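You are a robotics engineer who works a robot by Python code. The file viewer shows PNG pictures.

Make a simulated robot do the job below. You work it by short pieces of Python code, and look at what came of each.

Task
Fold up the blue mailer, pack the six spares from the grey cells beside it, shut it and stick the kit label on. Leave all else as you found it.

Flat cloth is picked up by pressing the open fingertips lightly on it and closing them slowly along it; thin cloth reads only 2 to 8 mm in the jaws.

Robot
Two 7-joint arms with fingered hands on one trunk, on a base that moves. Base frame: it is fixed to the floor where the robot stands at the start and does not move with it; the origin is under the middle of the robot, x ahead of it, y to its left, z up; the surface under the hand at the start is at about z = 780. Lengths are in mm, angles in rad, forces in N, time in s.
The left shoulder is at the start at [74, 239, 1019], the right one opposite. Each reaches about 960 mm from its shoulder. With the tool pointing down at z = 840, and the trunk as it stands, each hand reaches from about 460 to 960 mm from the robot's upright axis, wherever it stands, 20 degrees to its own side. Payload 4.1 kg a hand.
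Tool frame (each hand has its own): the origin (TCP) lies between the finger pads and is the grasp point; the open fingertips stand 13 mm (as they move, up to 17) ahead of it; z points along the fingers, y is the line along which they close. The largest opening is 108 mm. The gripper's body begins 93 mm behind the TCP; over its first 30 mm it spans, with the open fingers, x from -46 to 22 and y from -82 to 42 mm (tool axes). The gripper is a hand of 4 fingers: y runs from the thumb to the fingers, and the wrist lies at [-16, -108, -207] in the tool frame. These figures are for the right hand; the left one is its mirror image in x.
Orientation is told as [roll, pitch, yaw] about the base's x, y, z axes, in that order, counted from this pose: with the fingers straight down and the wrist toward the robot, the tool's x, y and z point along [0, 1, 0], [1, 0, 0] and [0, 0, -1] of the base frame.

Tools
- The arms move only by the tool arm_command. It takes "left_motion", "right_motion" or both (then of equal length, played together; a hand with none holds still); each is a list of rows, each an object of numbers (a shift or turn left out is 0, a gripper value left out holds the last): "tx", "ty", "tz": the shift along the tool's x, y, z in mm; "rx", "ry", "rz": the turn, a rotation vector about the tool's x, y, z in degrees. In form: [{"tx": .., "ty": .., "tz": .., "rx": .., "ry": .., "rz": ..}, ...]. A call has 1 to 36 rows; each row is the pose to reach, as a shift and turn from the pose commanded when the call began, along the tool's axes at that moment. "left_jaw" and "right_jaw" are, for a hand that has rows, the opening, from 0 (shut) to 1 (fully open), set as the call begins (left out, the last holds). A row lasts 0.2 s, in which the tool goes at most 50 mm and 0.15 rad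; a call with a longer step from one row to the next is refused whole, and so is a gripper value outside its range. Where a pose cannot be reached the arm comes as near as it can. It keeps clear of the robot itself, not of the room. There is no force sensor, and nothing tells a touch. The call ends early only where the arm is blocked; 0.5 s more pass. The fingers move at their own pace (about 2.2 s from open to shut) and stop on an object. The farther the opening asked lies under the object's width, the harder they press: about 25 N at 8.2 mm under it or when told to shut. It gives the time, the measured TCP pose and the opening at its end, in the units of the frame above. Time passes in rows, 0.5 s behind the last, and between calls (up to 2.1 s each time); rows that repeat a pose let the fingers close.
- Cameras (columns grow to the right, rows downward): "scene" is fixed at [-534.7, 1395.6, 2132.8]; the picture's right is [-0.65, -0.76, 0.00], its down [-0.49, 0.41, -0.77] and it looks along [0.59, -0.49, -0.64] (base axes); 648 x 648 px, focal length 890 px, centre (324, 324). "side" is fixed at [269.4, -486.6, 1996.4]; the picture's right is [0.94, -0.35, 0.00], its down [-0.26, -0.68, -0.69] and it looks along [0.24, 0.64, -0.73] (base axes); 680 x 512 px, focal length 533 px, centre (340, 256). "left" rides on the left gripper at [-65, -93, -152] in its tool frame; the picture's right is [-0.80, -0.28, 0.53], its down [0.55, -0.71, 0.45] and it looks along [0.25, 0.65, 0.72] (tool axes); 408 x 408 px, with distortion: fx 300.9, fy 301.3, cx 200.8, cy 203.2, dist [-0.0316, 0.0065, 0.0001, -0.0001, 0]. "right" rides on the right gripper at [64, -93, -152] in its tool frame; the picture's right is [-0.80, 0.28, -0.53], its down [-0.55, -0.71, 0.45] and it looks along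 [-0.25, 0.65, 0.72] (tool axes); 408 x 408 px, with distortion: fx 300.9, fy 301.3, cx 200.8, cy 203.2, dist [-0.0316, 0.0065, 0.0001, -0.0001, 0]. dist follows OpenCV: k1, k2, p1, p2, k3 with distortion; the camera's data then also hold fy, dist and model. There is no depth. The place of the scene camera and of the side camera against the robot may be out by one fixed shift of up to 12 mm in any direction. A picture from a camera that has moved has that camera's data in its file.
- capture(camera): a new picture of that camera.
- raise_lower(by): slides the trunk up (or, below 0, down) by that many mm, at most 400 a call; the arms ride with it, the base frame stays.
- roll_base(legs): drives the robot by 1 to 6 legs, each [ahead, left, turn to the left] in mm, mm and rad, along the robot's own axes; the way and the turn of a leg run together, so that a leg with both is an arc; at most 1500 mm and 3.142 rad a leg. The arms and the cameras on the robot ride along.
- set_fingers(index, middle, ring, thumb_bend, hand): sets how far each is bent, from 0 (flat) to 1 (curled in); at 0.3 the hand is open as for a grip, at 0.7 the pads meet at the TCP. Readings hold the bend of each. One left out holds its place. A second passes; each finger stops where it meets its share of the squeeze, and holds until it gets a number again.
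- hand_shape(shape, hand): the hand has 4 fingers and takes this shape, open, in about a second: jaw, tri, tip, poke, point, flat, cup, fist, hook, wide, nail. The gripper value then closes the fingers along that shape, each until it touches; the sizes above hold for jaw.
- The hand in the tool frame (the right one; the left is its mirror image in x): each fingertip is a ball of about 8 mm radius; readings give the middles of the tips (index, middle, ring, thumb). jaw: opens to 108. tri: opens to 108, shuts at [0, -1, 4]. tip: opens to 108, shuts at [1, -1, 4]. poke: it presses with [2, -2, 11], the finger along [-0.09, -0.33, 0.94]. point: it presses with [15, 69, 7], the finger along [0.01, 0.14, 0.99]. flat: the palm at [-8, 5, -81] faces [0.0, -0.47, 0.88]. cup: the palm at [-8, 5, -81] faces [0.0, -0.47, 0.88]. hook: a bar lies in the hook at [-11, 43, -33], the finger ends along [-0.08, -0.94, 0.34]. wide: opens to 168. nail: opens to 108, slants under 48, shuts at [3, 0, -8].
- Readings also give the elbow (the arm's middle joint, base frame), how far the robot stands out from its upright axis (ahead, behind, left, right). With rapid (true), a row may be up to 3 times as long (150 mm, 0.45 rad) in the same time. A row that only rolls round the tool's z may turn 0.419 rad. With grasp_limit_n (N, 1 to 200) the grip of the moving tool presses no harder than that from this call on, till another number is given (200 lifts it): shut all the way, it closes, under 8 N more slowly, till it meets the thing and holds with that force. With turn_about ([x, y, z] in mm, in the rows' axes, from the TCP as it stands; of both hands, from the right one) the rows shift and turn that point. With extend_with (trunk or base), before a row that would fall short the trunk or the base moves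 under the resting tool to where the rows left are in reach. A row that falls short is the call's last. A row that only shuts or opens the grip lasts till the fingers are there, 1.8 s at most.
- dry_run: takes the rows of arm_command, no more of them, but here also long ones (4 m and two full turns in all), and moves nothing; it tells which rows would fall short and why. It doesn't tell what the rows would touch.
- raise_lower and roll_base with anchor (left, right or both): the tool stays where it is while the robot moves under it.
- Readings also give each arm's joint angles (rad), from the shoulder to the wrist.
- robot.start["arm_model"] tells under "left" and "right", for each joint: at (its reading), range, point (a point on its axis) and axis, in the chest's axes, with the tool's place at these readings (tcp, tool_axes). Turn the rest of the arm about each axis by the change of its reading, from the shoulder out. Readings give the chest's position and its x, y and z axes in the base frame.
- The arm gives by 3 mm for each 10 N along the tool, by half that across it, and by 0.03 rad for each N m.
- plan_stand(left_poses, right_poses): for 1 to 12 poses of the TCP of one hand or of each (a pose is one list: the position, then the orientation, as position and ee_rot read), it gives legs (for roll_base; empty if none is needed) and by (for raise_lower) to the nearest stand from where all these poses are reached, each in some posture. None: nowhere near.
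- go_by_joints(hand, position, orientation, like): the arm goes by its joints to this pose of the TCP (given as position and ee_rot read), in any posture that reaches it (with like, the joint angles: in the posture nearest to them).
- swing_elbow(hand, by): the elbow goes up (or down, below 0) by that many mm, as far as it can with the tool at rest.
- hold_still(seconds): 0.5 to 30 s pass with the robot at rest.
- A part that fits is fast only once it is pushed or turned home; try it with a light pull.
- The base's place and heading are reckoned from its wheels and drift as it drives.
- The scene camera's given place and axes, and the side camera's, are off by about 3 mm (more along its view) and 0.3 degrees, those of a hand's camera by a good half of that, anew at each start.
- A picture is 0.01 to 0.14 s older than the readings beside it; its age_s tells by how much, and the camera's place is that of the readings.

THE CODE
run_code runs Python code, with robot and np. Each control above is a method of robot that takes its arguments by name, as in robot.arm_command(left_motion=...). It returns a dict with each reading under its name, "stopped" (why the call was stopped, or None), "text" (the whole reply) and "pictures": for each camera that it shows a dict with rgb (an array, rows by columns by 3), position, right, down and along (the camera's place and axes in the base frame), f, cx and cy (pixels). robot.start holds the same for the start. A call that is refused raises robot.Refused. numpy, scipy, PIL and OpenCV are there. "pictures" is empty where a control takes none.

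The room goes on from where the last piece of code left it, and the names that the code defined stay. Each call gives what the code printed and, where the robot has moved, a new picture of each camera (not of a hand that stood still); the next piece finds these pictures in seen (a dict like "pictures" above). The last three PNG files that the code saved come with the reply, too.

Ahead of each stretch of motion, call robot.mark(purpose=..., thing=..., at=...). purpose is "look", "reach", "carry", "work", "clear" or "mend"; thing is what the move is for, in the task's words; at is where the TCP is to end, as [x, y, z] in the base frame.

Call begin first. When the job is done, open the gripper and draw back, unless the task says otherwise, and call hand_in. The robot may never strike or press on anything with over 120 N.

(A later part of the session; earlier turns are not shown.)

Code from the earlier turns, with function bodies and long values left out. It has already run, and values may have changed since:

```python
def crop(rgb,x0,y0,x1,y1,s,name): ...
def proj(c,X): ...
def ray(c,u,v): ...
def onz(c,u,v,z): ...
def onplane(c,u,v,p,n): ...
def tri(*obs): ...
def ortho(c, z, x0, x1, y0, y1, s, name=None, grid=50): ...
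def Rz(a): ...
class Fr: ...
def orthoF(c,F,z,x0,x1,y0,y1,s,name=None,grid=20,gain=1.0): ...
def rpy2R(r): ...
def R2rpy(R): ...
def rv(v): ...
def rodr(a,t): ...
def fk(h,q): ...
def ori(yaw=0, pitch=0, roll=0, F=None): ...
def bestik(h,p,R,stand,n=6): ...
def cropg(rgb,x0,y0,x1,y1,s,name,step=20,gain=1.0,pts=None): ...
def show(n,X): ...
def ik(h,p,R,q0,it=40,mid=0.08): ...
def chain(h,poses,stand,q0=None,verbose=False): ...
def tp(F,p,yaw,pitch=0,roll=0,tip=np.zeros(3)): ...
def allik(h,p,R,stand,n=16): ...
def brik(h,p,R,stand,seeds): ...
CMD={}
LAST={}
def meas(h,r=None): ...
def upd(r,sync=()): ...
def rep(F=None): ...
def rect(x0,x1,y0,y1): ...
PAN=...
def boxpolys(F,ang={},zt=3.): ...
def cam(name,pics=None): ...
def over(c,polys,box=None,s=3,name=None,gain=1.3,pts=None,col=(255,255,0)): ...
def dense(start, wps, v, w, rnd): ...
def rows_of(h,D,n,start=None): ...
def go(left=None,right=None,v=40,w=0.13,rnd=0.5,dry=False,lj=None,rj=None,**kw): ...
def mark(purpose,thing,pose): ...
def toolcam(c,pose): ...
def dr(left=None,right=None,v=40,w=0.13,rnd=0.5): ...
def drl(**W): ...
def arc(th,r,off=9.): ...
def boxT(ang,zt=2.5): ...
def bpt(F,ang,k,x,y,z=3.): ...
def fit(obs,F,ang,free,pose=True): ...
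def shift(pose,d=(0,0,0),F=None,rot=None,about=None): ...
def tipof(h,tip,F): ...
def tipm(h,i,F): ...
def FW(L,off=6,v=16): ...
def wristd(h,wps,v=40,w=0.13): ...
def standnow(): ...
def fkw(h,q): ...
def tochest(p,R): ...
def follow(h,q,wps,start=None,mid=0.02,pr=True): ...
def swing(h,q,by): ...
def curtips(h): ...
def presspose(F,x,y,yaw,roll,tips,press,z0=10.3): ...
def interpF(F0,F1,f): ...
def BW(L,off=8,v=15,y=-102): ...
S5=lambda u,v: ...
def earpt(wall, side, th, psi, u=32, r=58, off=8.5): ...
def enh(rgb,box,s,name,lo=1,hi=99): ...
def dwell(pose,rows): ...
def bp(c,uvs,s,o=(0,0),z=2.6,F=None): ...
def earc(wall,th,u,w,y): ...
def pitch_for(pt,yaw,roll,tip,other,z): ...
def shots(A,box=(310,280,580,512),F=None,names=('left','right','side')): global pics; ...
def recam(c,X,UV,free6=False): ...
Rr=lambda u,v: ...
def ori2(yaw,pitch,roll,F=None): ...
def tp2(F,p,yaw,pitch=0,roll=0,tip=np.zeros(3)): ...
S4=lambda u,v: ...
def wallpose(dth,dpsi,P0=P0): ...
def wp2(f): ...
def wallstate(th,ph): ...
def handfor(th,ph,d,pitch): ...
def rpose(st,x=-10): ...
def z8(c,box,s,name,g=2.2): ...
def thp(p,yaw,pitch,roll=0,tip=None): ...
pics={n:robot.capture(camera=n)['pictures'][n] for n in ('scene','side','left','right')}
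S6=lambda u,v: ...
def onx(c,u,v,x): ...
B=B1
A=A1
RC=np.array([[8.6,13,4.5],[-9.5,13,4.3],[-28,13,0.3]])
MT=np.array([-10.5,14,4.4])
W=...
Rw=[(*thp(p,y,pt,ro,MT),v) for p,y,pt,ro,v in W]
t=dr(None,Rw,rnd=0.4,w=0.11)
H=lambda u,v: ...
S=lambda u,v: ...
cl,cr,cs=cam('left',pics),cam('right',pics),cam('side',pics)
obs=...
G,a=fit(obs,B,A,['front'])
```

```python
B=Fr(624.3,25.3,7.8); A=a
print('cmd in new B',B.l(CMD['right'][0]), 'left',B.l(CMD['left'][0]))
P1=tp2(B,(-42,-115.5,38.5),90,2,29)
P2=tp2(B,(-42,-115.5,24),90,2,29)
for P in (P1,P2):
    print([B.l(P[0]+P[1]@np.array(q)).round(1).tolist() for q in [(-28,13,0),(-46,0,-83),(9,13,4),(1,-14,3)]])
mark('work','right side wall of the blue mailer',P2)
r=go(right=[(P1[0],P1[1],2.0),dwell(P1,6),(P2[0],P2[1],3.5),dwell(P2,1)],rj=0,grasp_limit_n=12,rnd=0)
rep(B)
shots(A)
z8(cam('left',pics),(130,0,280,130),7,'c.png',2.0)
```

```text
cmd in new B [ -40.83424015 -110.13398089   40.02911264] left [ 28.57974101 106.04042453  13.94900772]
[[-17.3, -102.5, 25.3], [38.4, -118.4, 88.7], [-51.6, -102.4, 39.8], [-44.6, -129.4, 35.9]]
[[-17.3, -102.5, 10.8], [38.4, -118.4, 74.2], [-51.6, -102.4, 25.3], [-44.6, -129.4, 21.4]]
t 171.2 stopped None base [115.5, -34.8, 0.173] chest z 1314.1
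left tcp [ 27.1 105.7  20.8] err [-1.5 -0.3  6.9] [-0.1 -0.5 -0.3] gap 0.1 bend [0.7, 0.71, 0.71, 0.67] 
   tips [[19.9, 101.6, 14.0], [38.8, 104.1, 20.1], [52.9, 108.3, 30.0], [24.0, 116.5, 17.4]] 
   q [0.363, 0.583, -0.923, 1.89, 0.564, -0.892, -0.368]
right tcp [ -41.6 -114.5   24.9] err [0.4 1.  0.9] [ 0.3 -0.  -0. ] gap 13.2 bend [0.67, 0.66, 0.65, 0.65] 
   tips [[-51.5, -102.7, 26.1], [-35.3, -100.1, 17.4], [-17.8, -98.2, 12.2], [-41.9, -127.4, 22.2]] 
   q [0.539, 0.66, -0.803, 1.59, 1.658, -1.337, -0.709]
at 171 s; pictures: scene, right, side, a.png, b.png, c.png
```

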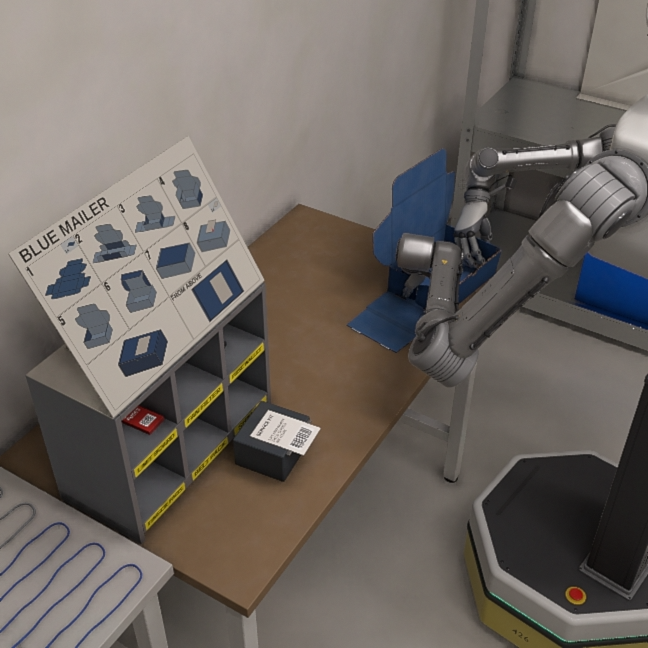

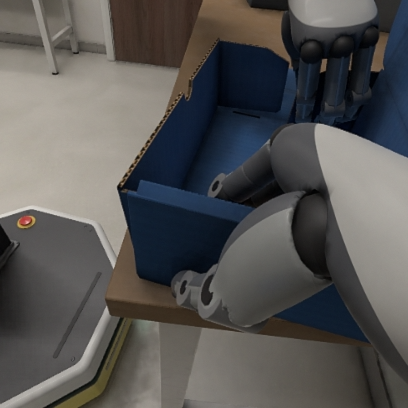

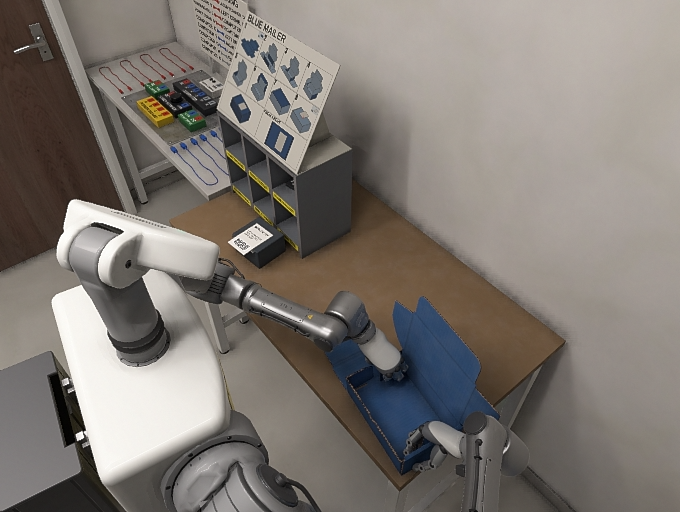

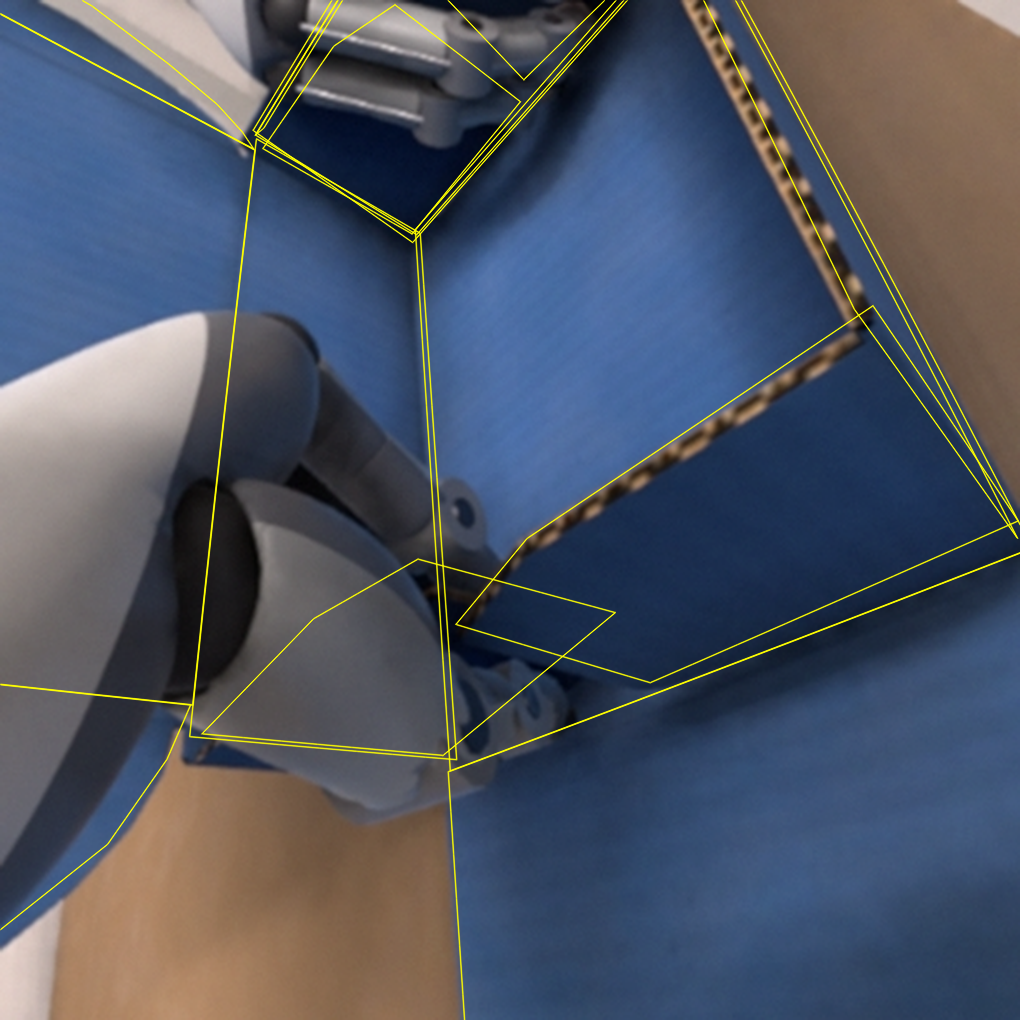

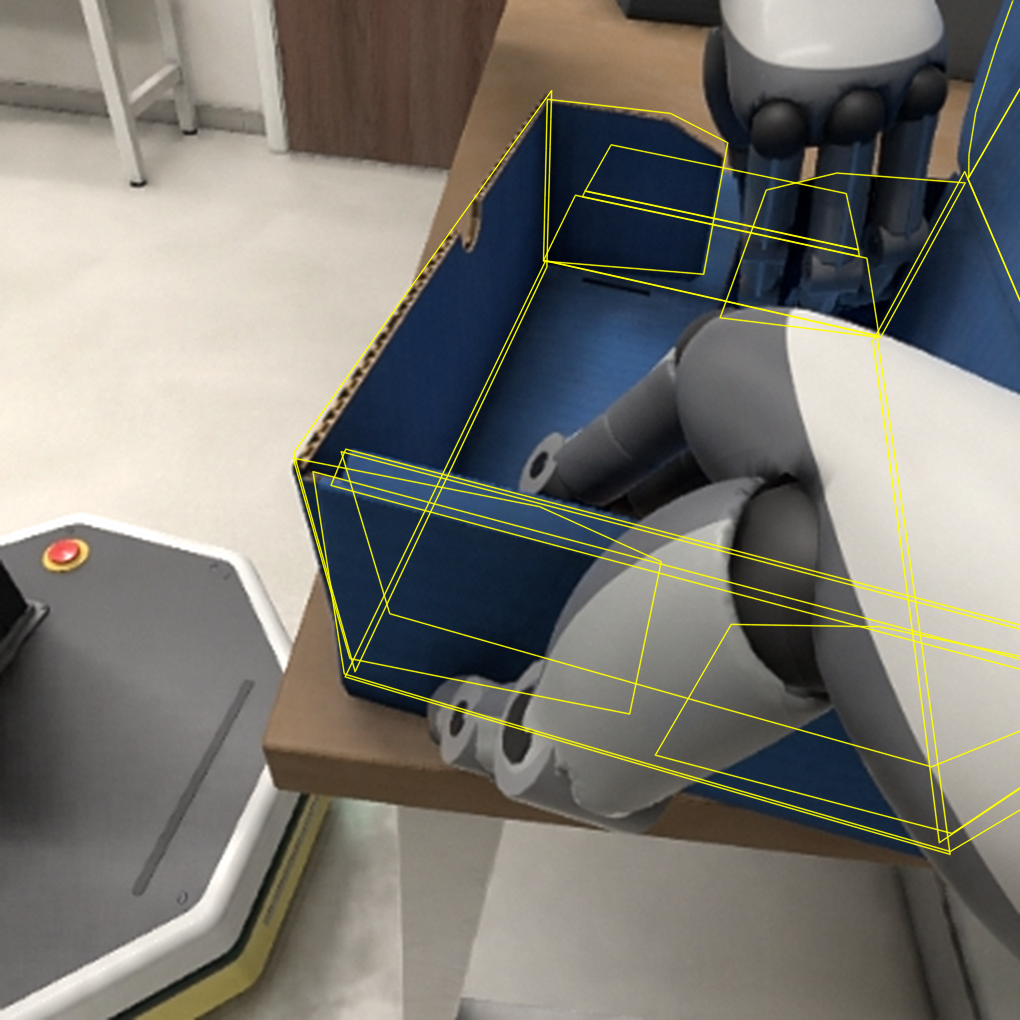

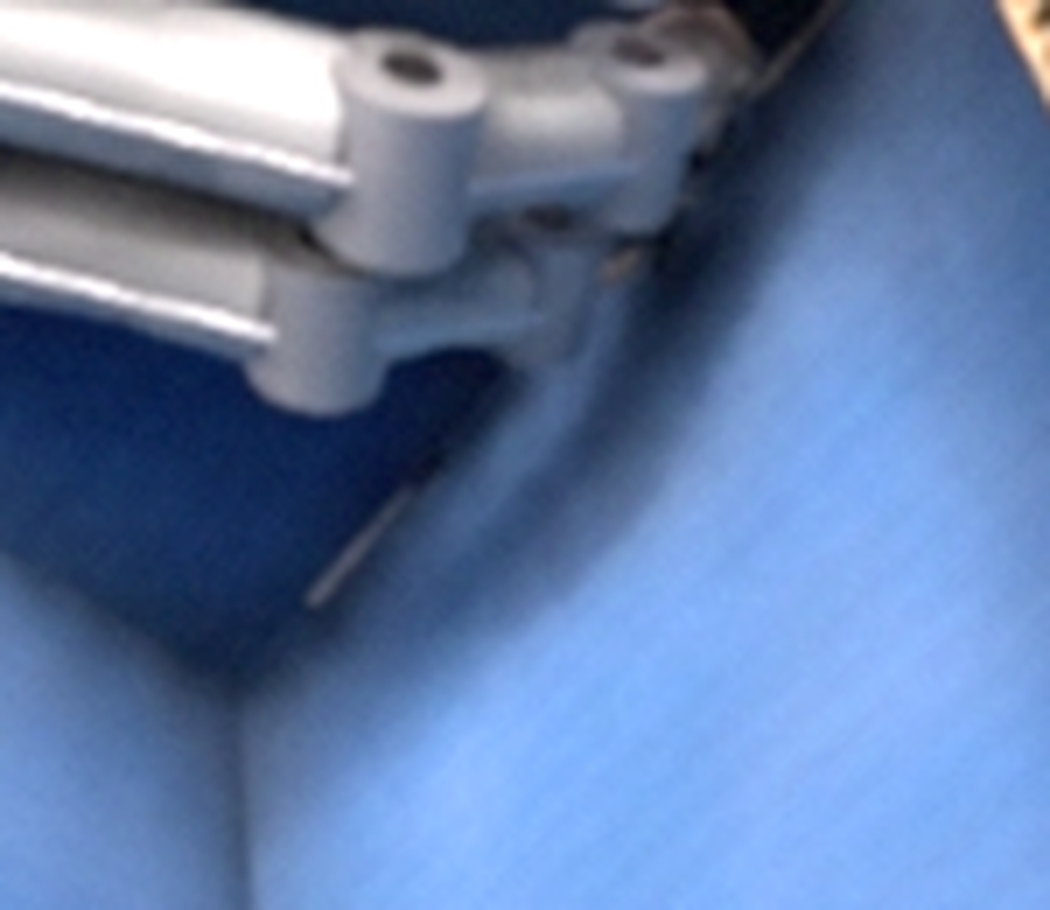

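```python
print(LAST['r']['text'])
cr=cam('right',pics);cl=cam('left',pics)
z8(cr,(105,160,245,300),7,'a.png',1.6)
z8(cl,(70,0,240,120),6,'b.png',1.6)
z8(cam('scene',pics),(430,190,520,300),9,'c.png',1.6)
```

```text
clock: 171.2
left_position: [636.8, 133.7, 800.8]
left_ee_rot: [0.304, -0.012, -1.163]
left_finger_gap: 0.1
left_shape: jaw
left_bend: [0.7, 0.71, 0.71, 0.67]
left_fingertips: [[-9.7, 1.9, 4.1], [10.1, 4.7, 4.0], [27.1, 4.5, -1.1], [-1.1, -11.3, 3.1]]
left_joint angles: [0.363, 0.583, -0.923, 1.89, 0.564, -0.892, -0.368]
left_elbow: [271.4, 412.8, 1011.3]
right_position: [598.6, -93.8, 804.9]
right_ee_rot: [0.506, -0.035, 1.69]
right_finger_gap: 13.2
right_shape: jaw
right_bend: [0.67, 0.66, 0.65, 0.65]
right_fingertips: [[9.2, 11.7, 4.2], [-9.2, 14.2, 4.0], [-27.0, 16.3, 0.2], [-1.0, -13.0, 2.0]]
right_joint angles: [0.539, 0.66, -0.803, 1.59, 1.658, -1.337, -0.709]
right_elbow: [477.4, -417.1, 1059.4]
right joints allow a turn about the tool's z of: [3.316, -2.443]
trunk travel left (down, up): [-821.0, 119.0]
robot x, y, heading: [115.5, -34.8, 0.173]
stands out: [630.0, 289.0, 497.0, 521.0]
chest position: [120.1, -34.8, 1314.1]
chest axes: [[0.9855, 0.1698, -0.0017], [-0.1698, 0.9855, 0.0001], [0.0017, 0.0002, 1.0]]
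at 171 s; pictures: a.png, b.png, c.png
```

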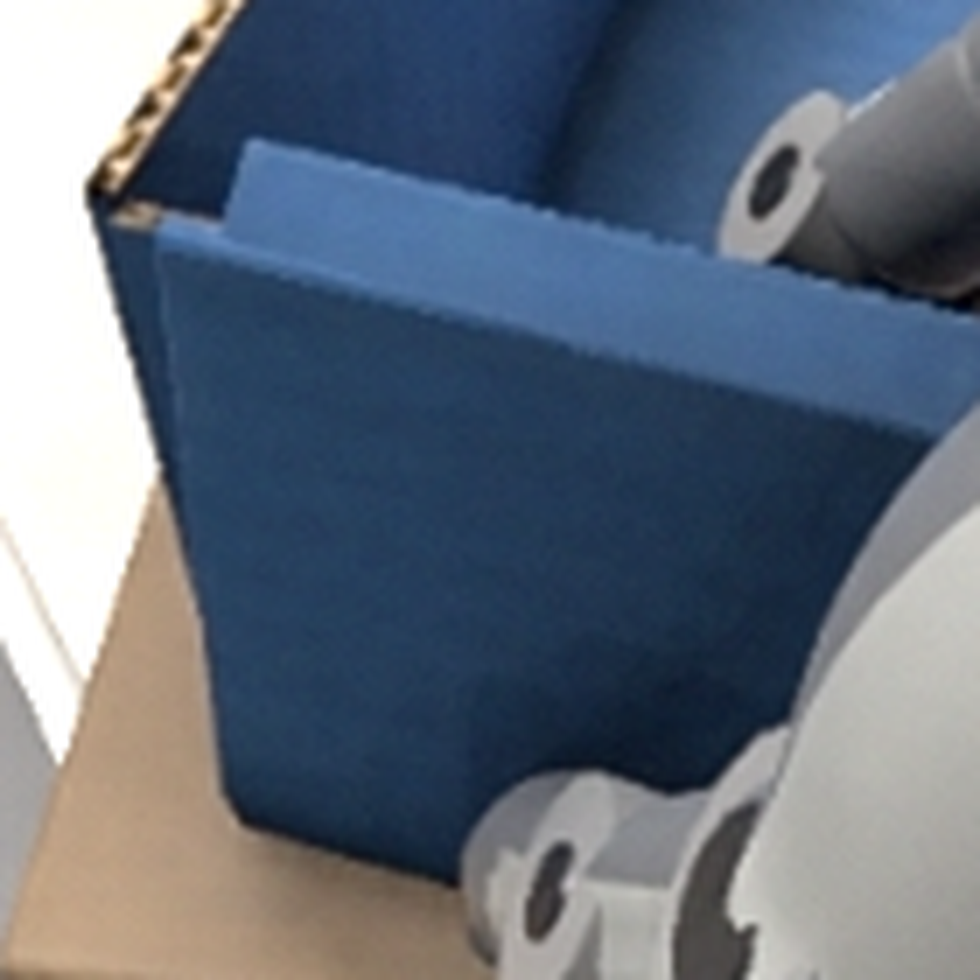

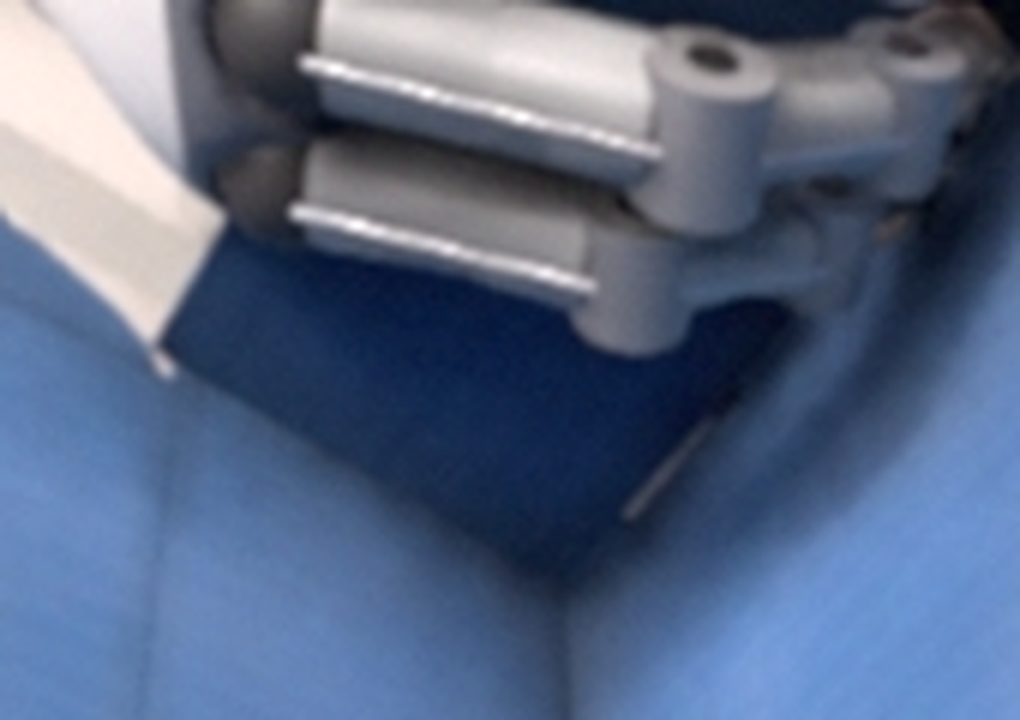

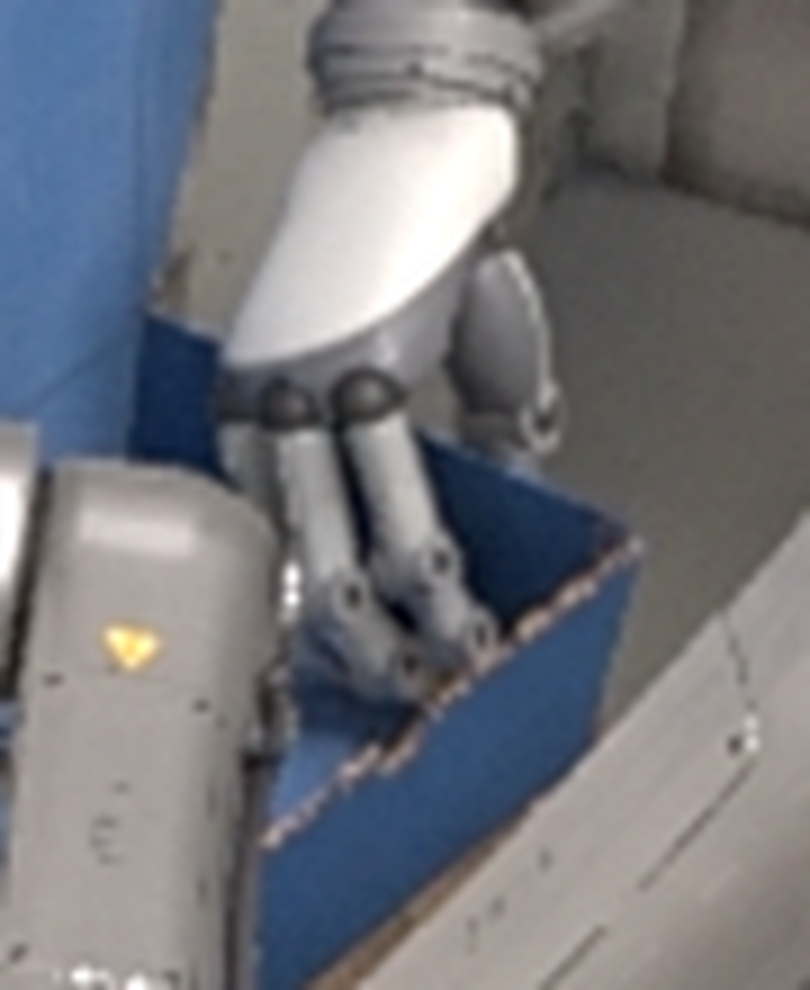

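```python
pics_prev=pics
piv=B.w((-18,-115,12))
P3=shift(CMD['right'],(0,0,-0.5),B,rot=(0,8,0),about=piv)
print([B.l(P3[0]+P3[1]@np.array(q)).round(1).tolist() for q in [(-28,13,0),(-46,0,-83),(9,13,4),(1,-14,3),(-16,-108,-207)]])
dr_=go(right=[(P3[0],P3[1])],w=0.035,dry=True)
mark('work','right side wall of the blue mailer',P3)
r=go(right=[(P3[0],P3[1])],w=0.035)
rep(B)
shots(A)
cr=cam('right',pics);cl=cam('left',pics)
z8(cr,(105,140,245,280),7,'a.png',1.6)
z8(cl,(130,0,280,130),7,'c.png',2.0)
```

```text
[[-17.5, -102.5, 10.2], [46.6, -118.4, 65.3], [-49.4, -102.4, 29.3], [-43.0, -129.4, 24.5], [94.9, -230.7, 179.3]]
rows 7 every row is in reach
right fingertips at the last pose, as now bent (base frame): [[589.0, -84.0, 809.0], [604.0, -81.0, 798.0], [619.0, -76.0, 791.0], [600.0, -107.0, 805.0]]
t 173.3 stopped None base [115.6, -34.8, 0.173] chest z 1314.1
left tcp [ 27.3 105.6  19.9] err [-1.3 -0.5  6. ] [-0.1 -0.6 -0.1] gap 0.1 bend [0.7, 0.71, 0.71, 0.67] 
   tips [[19.9, 102.4, 13.0], [39.0, 104.0, 19.2], [52.7, 108.4, 29.4], [24.1, 116.4, 16.5]] 
   q [0.365, 0.583, -0.923, 1.89, 0.564, -0.892, -0.368]
right tcp [ -39.3 -115.4   27.8] err [0.8 0.1 1.1] [-0.2 -2.5  0.6] gap 9.2 bend [0.69, 0.68, 0.67, 0.66] 
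   tips [[-48.5, -105.3, 29.7], [-33.1, -102.9, 19.0], [-17.0, -101.3, 12.6], [-40.5, -128.1, 25.1]] 
   q [0.583, 0.627, -0.806, 1.485, 1.726, -1.417, -0.712]
at 173 s; pictures: scene, right, side, b.png, a.png, c.png
```

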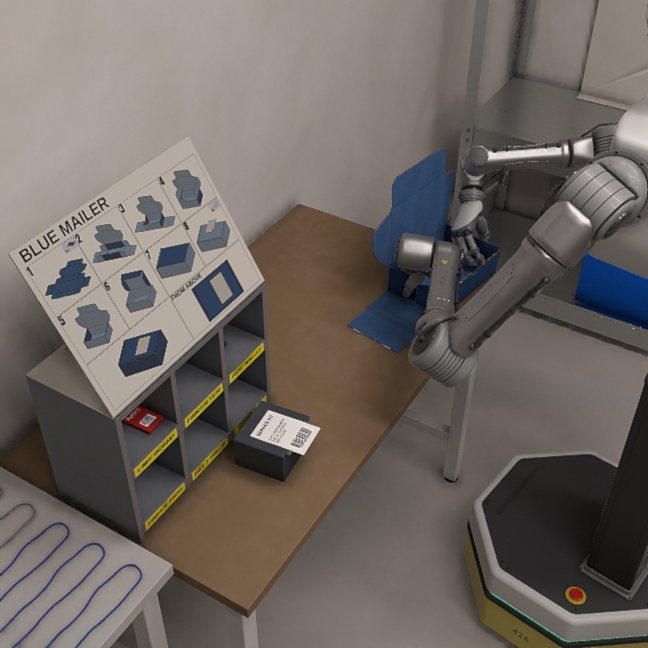

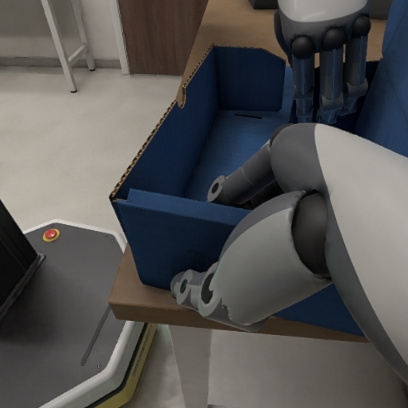

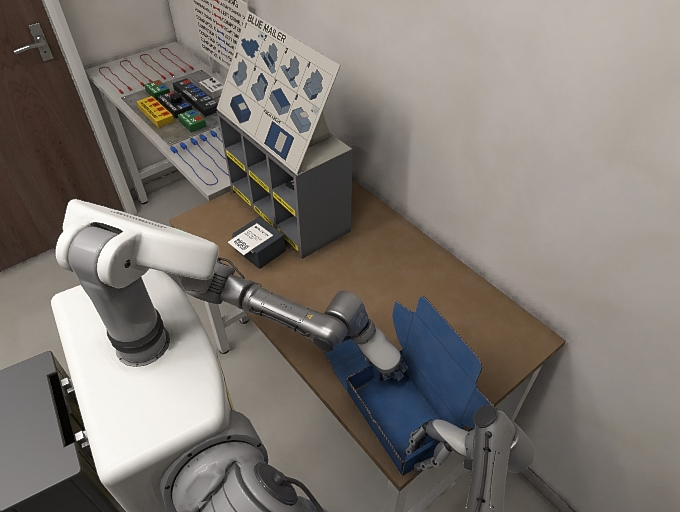

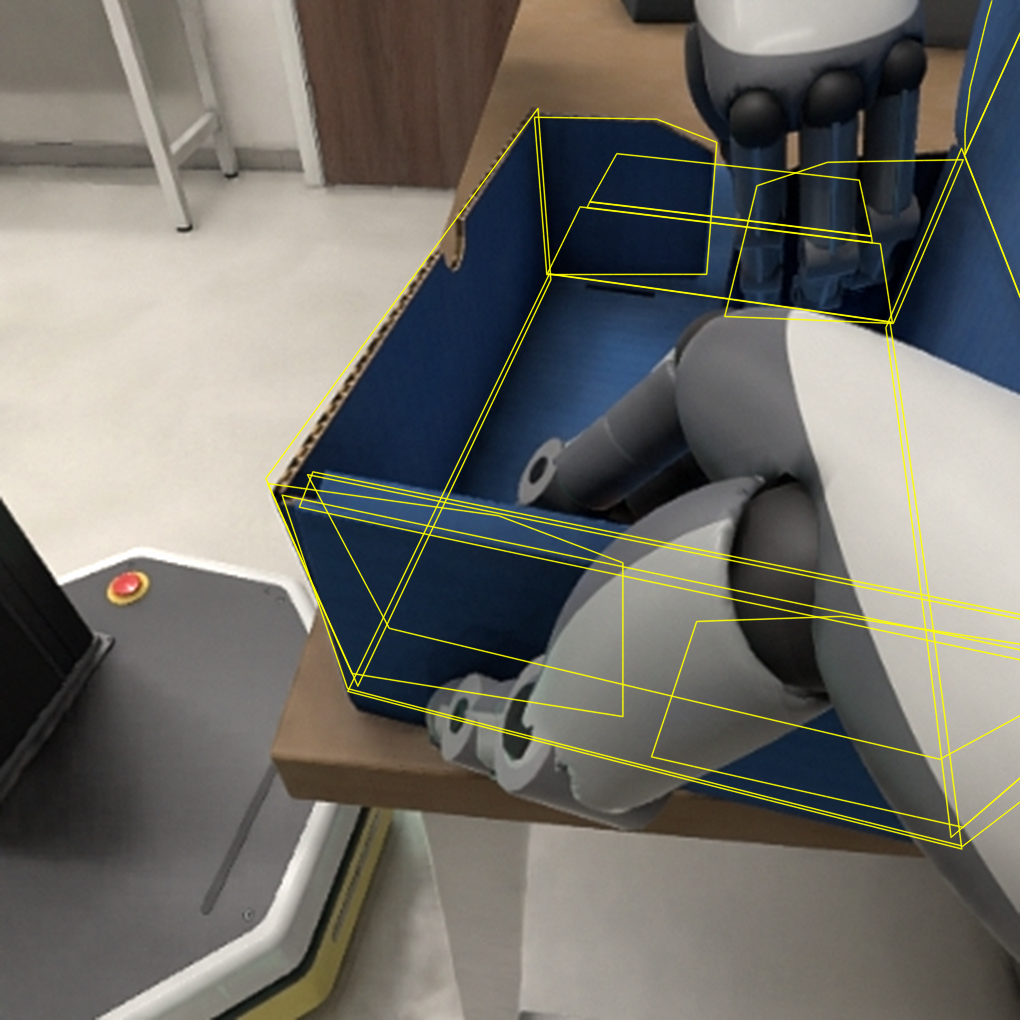

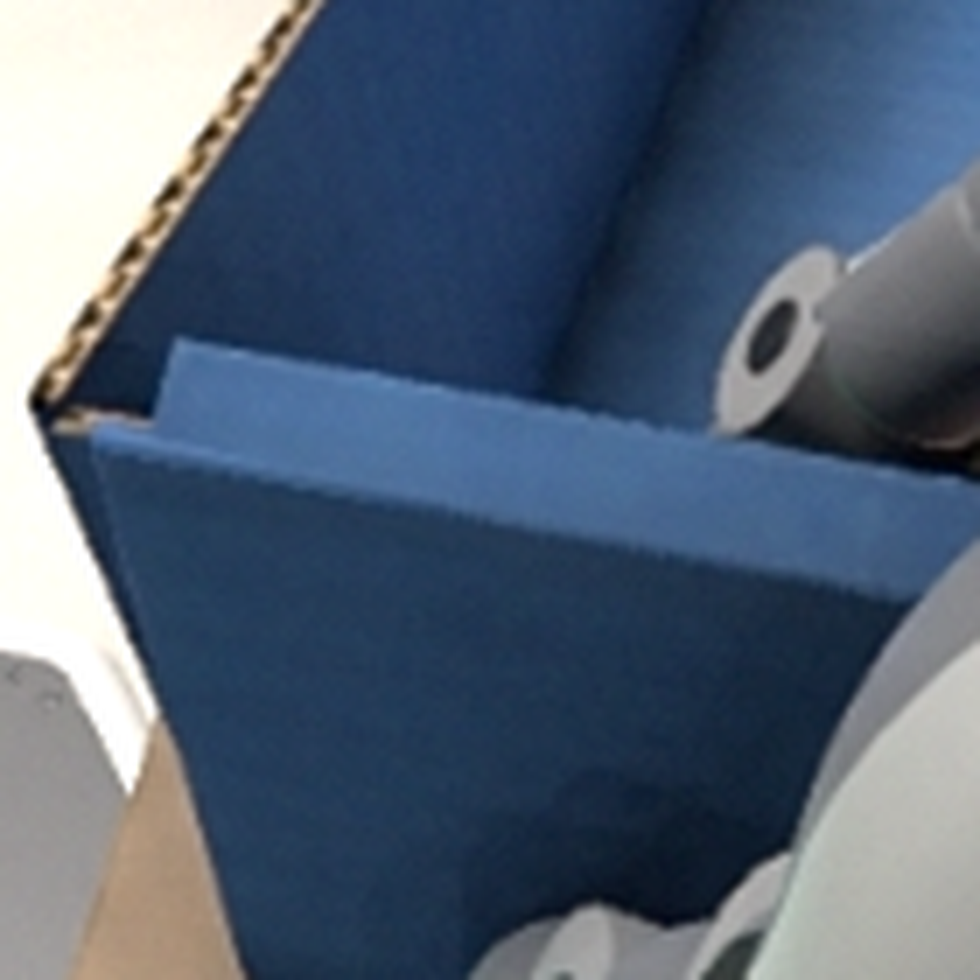

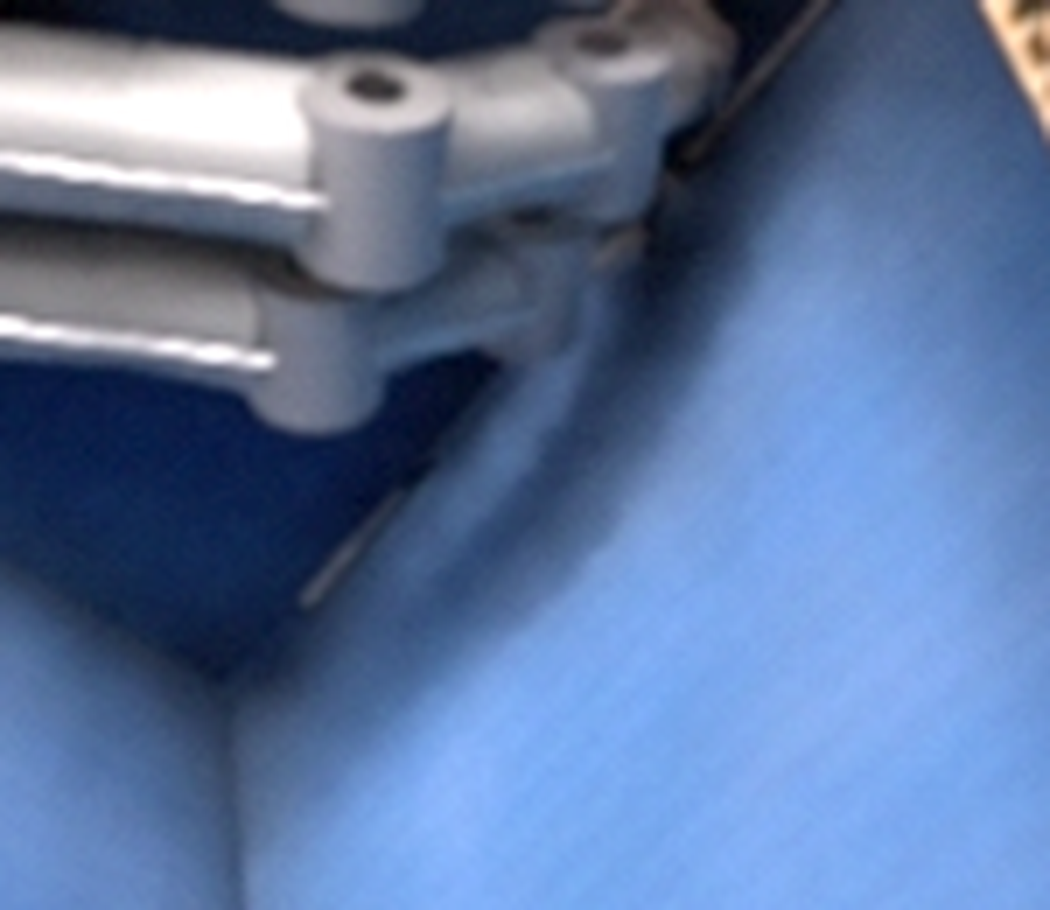

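```python
def onx(c,u,v,x,F=None):
    F=F or B
    o=F.l(c['position']); d=ray(c,u,v)@F.R
    return o+d*(x-o[0])/d[0]
def ony(c,u,v,y,F=None):
    F=F or B
    o=F.l(c['position']); d=ray(c,u,v)@F.R
    return o+d*(y-o[1])/d[1]
c0=cam('right',pics_prev); c1=cam('right',pics)
print(B.l(c0['position']),B.l(c1['position']))
for nm,c,o,pts in (('prev',c0,(105,160),[(157,250),(160,222),(222,232),(250,140),(240,825)]),('now',c1,(105,140),[(92,445),(97,425),(155,427),(178,340)])):
    print(nm,[ony(c,o[0]+u/7,o[1]+v/7,y).round(1).tolist() for (u,v) in pts for y in (-121,)])
    print(nm,[onx(c,o[0]+u/7,o[1]+v/7,-76).round(1).tolist() for (u,v) in pts])
z8(c1,(105,180,155,220),22,'a.png',1.8)
z8(cam('left',pics),(150,55,210,105),18,'b.png',2.6)
z8(cam('left',pics_prev),(150,55,210,105),18,'c.png',2.6)
```

```text
[ -26.87298493 -213.12478195  182.6       ] [  -7.37969577 -211.55580845  186.1       ]
prev [[-79.0, -121.0, 75.7], [-78.6, -121.0, 78.6], [-74.0, -121.0, 79.2], [-71.4, -121.0, 88.5], [-77.8, -121.0, -3.5]]
prev [[-76.0, -126.4, 81.9], [-76.0, -125.6, 83.7], [-76.0, -117.0, 74.7], [-76.0, -111.5, 78.8], [-76.0, -124.2, 3.1]]
now [[-77.5, -121.0, 76.8], [-76.6, -121.0, 79.2], [-71.8, -121.0, 80.3], [-68.3, -121.0, 89.6]]
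now [[-76.0, -123.0, 79.2], [-76.0, -121.8, 80.1], [-76.0, -115.1, 73.4], [-76.0, -109.5, 77.3]]
at 173 s; pictures: a.png, b.png, c.png
```

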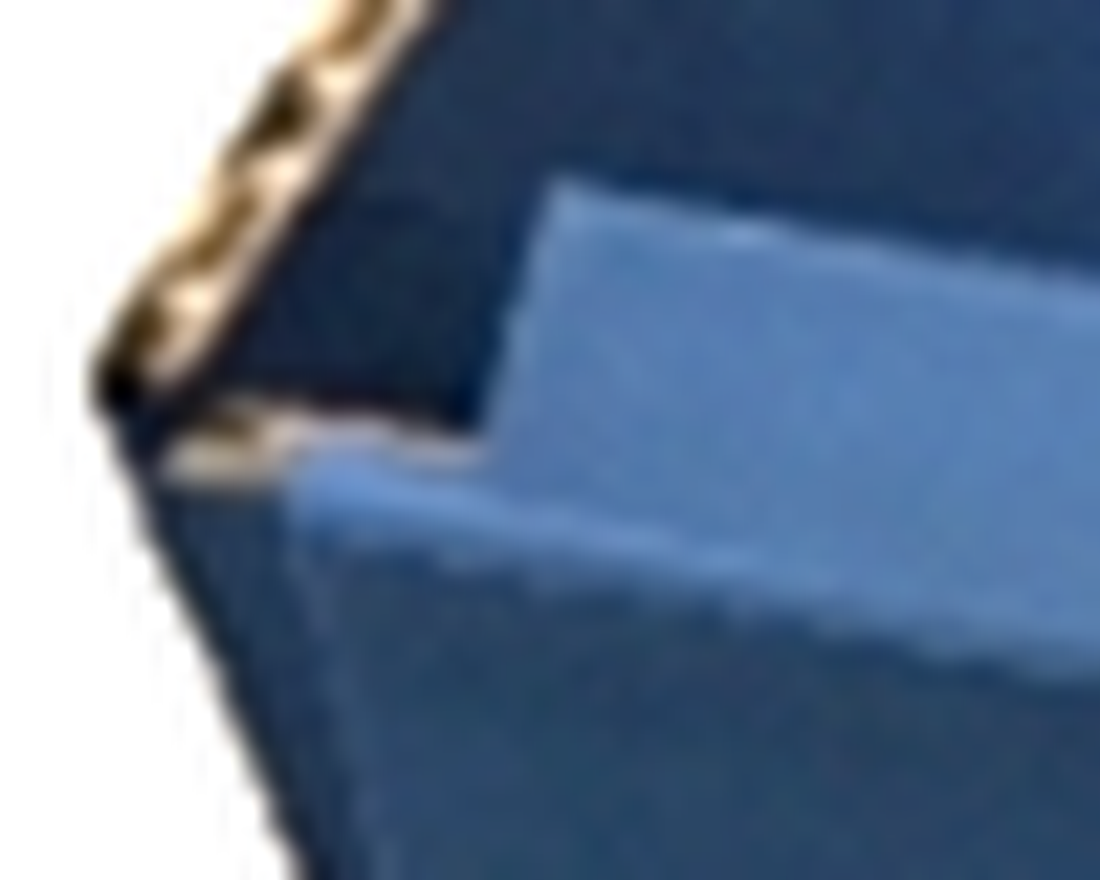

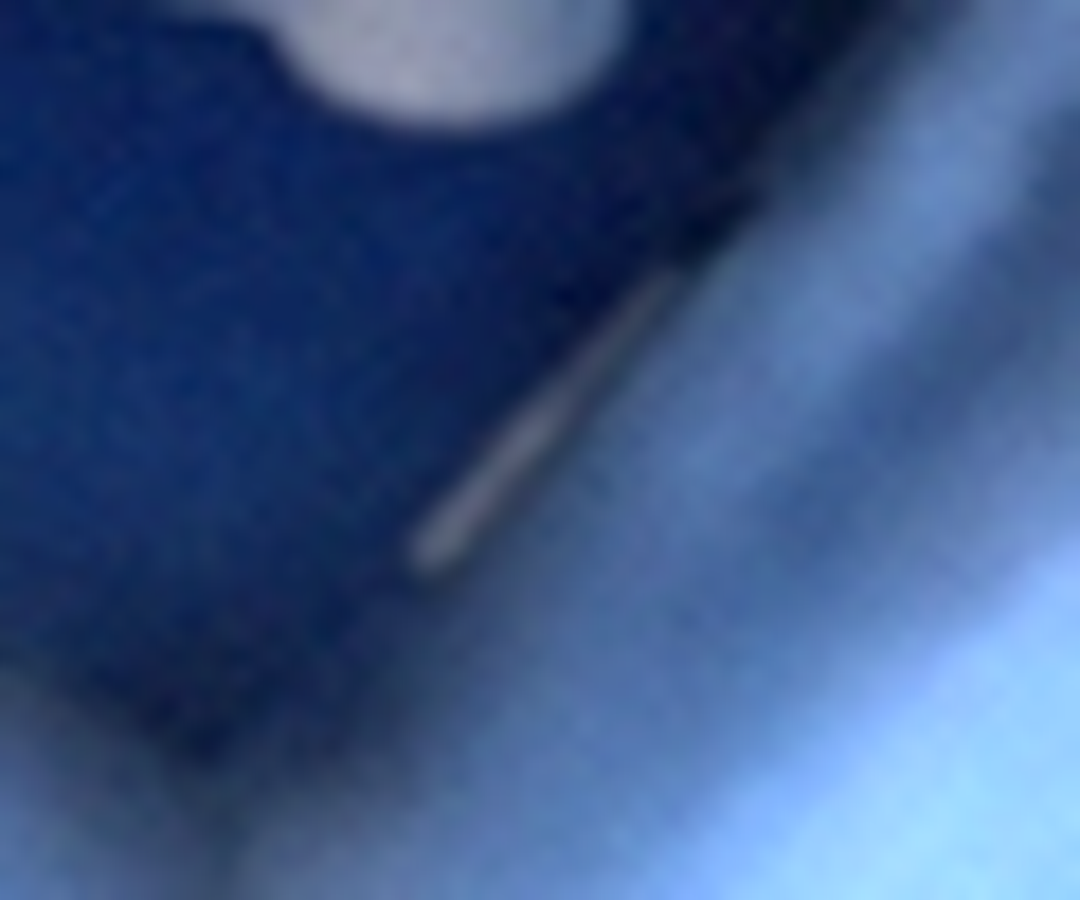

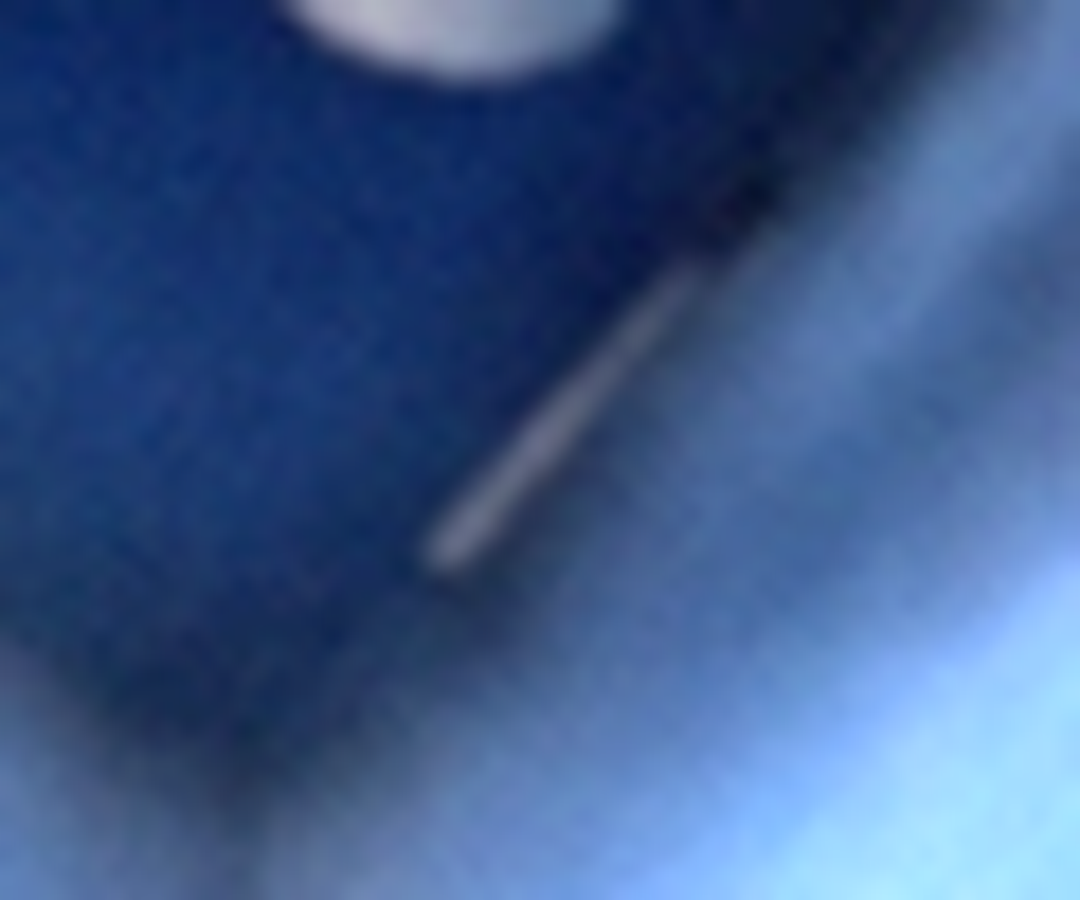

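```python
print([j['range'] for j in robot.start['arm_model']['right']['joints']] if 'joints' in robot.start['arm_model']['right'] else robot.start['arm_model']['right'])
cl=cam('left',pics)
z8(cl,(20,0,190,120),6,'a.png',1.6)
z8(cam('scene',pics),(430,170,510,280),9,'b.png',1.8)
z8(cam('side',pics),(385,385,515,490),8,'c.png',1.6)
```

```text
{'at': [1.77814, 0.74927, -1.12102, 1.78146, -1.85389, 1.64742, -1.75929], 'range': [[-1.15192, 2.96706], [-0.40143, 2.56563], [-2.56563, 2.56563], [0.03491, 2.51327], [-2.86234, 2.86234], [-2.00713, 2.00713], [-3.00197, 3.00197]], 'point': [[66.6, -167.5, 0.2], [87.8, -233.4, 25.2], [188.9, -274.8, 60.6], [434.1, -342.4, 150.8], [474.0, -244.0, 180.6], [445.9, -11.9, 181.4], [479.3, -11.8, 137.7]], 'axis': [[-0.001, -0.9559, 0.2938], [0.2089, -0.2875, -0.9347], [0.8804, -0.3608, 0.3078], [-0.3732, -0.1268, 0.919], [0.102, 0.979, 0.1765], [-0.7811, 0.1886, -0.5952], [0.6064, 0.002, -0.7952]], 'slides': [False, False, False, False, False, False, False], 'tcp': [555.3, 4.8, -24.9], 'tool_axes': [[-0.0002, 1.0, 0.0024], [1.0, 0.0002, 0.0057], [0.0057, 0.0024, -1.0]]}
at 173 s; pictures: a.png, b.png, c.png
```

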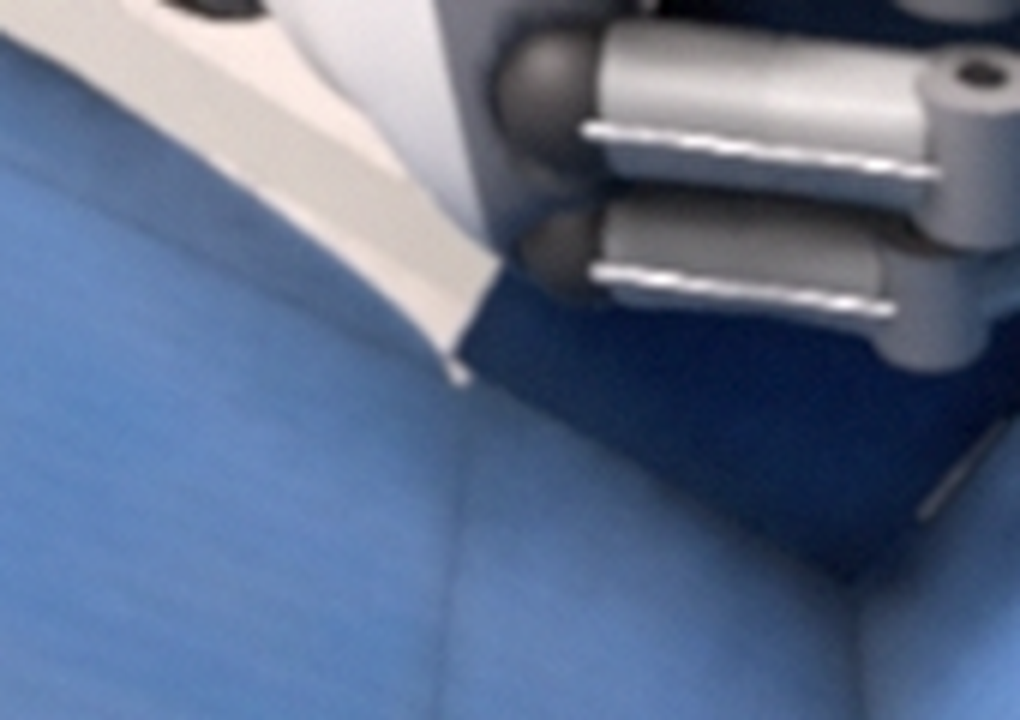

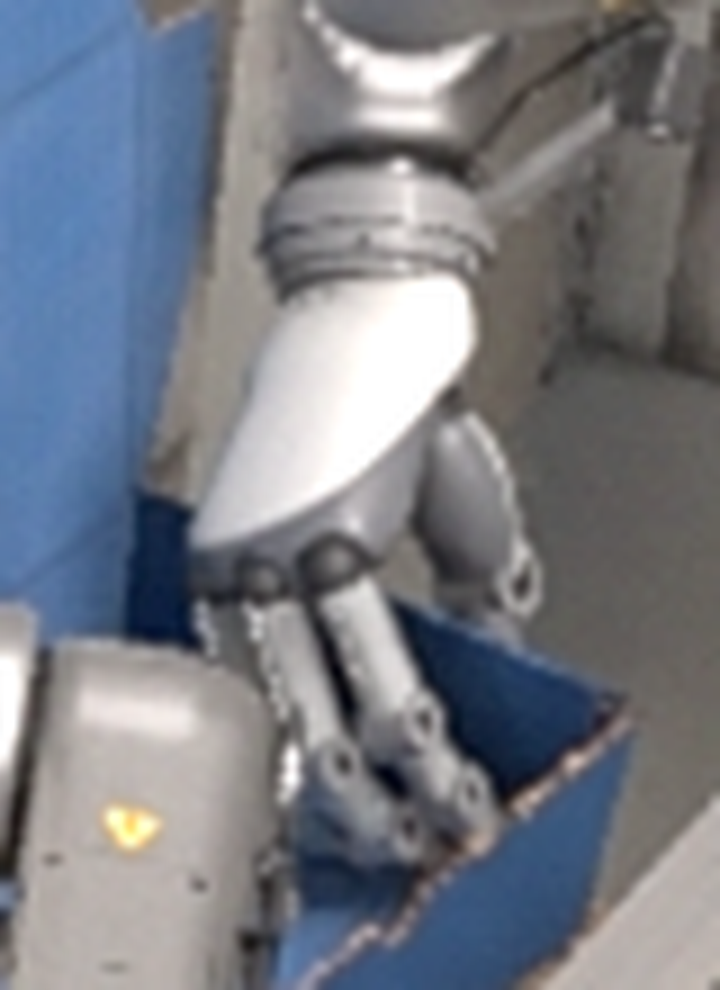

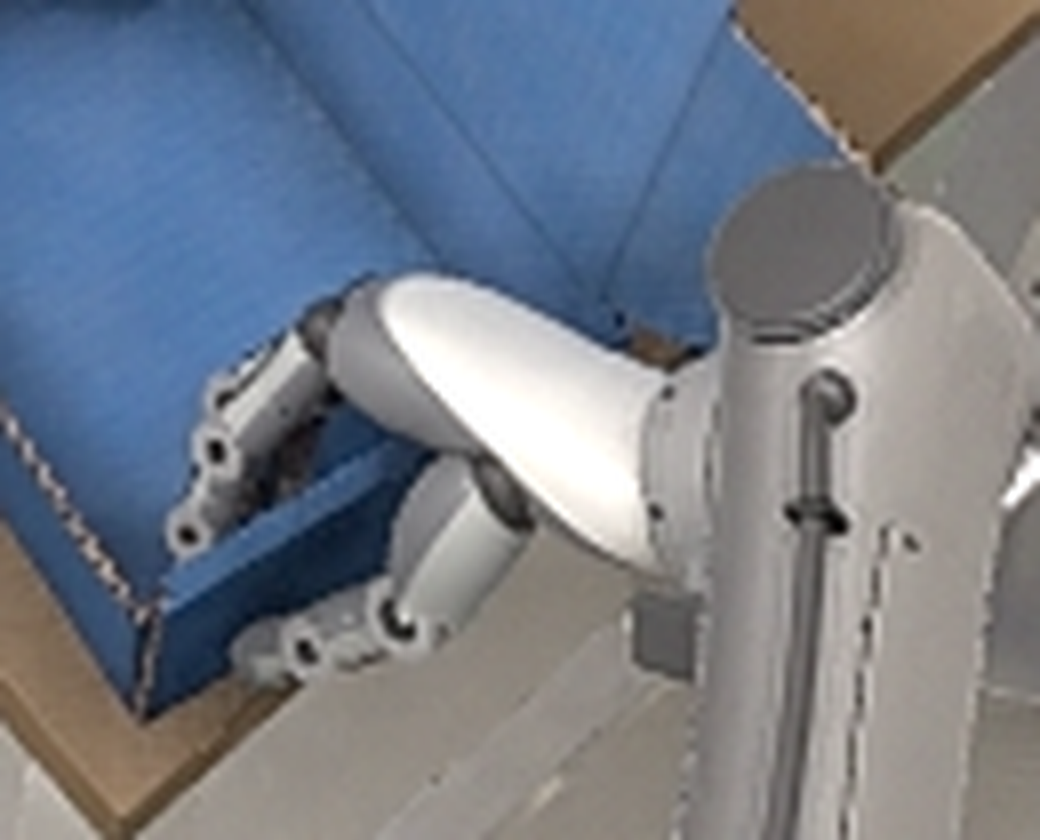

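```python
pics_prev=pics
P4=shift(CMD['right'],(0,0,-3.2),B,rot=(0,2,0),about=B.w((-30,-115,12)))
mark('work','right side wall of the blue mailer',P4)
r=go(right=[(P4[0],P4[1],1.5)],w=0.02)
rep(B)
shots(A)
cr=cam('right',pics);cl=cam('left',pics)
z8(cr,(105,140,245,280),7,'a.png',1.6)
z8(cl,(130,0,280,130),7,'b.png',2.0)
z8(cl,(150,55,210,105),18,'c.png',2.6)
```

```text
t 174.8 stopped None base [115.5, -34.8, 0.173] chest z 1313.3
left tcp [ 27.2 105.6  19.9] err [-1.4 -0.5  6. ] [-0.1 -0.6 -0.3] gap 0.1 bend [0.7, 0.71, 0.71, 0.67] 
   tips [[19.8, 102.4, 13.0], [38.9, 104.0, 19.2], [52.6, 108.3, 29.4], [24.0, 116.4, 16.5]] 
   q [0.365, 0.581, -0.923, 1.887, 0.565, -0.89, -0.37]
right tcp [ -39.2 -114.9   28.1] err [0.4 0.6 4.2] [-0.3 -3.7  0.9] gap 8.7 bend [0.7, 0.69, 0.69, 0.66] 
   tips [[-47.4, -106.8, 30.5], [-33.0, -105.2, 20.0], [-16.9, -103.9, 12.5], [-40.3, -127.6, 25.4]] 
   q [0.593, 0.616, -0.808, 1.461, 1.737, -1.431, -0.719]
at 175 s; pictures: scene, side, a.png, b.png, c.png
```

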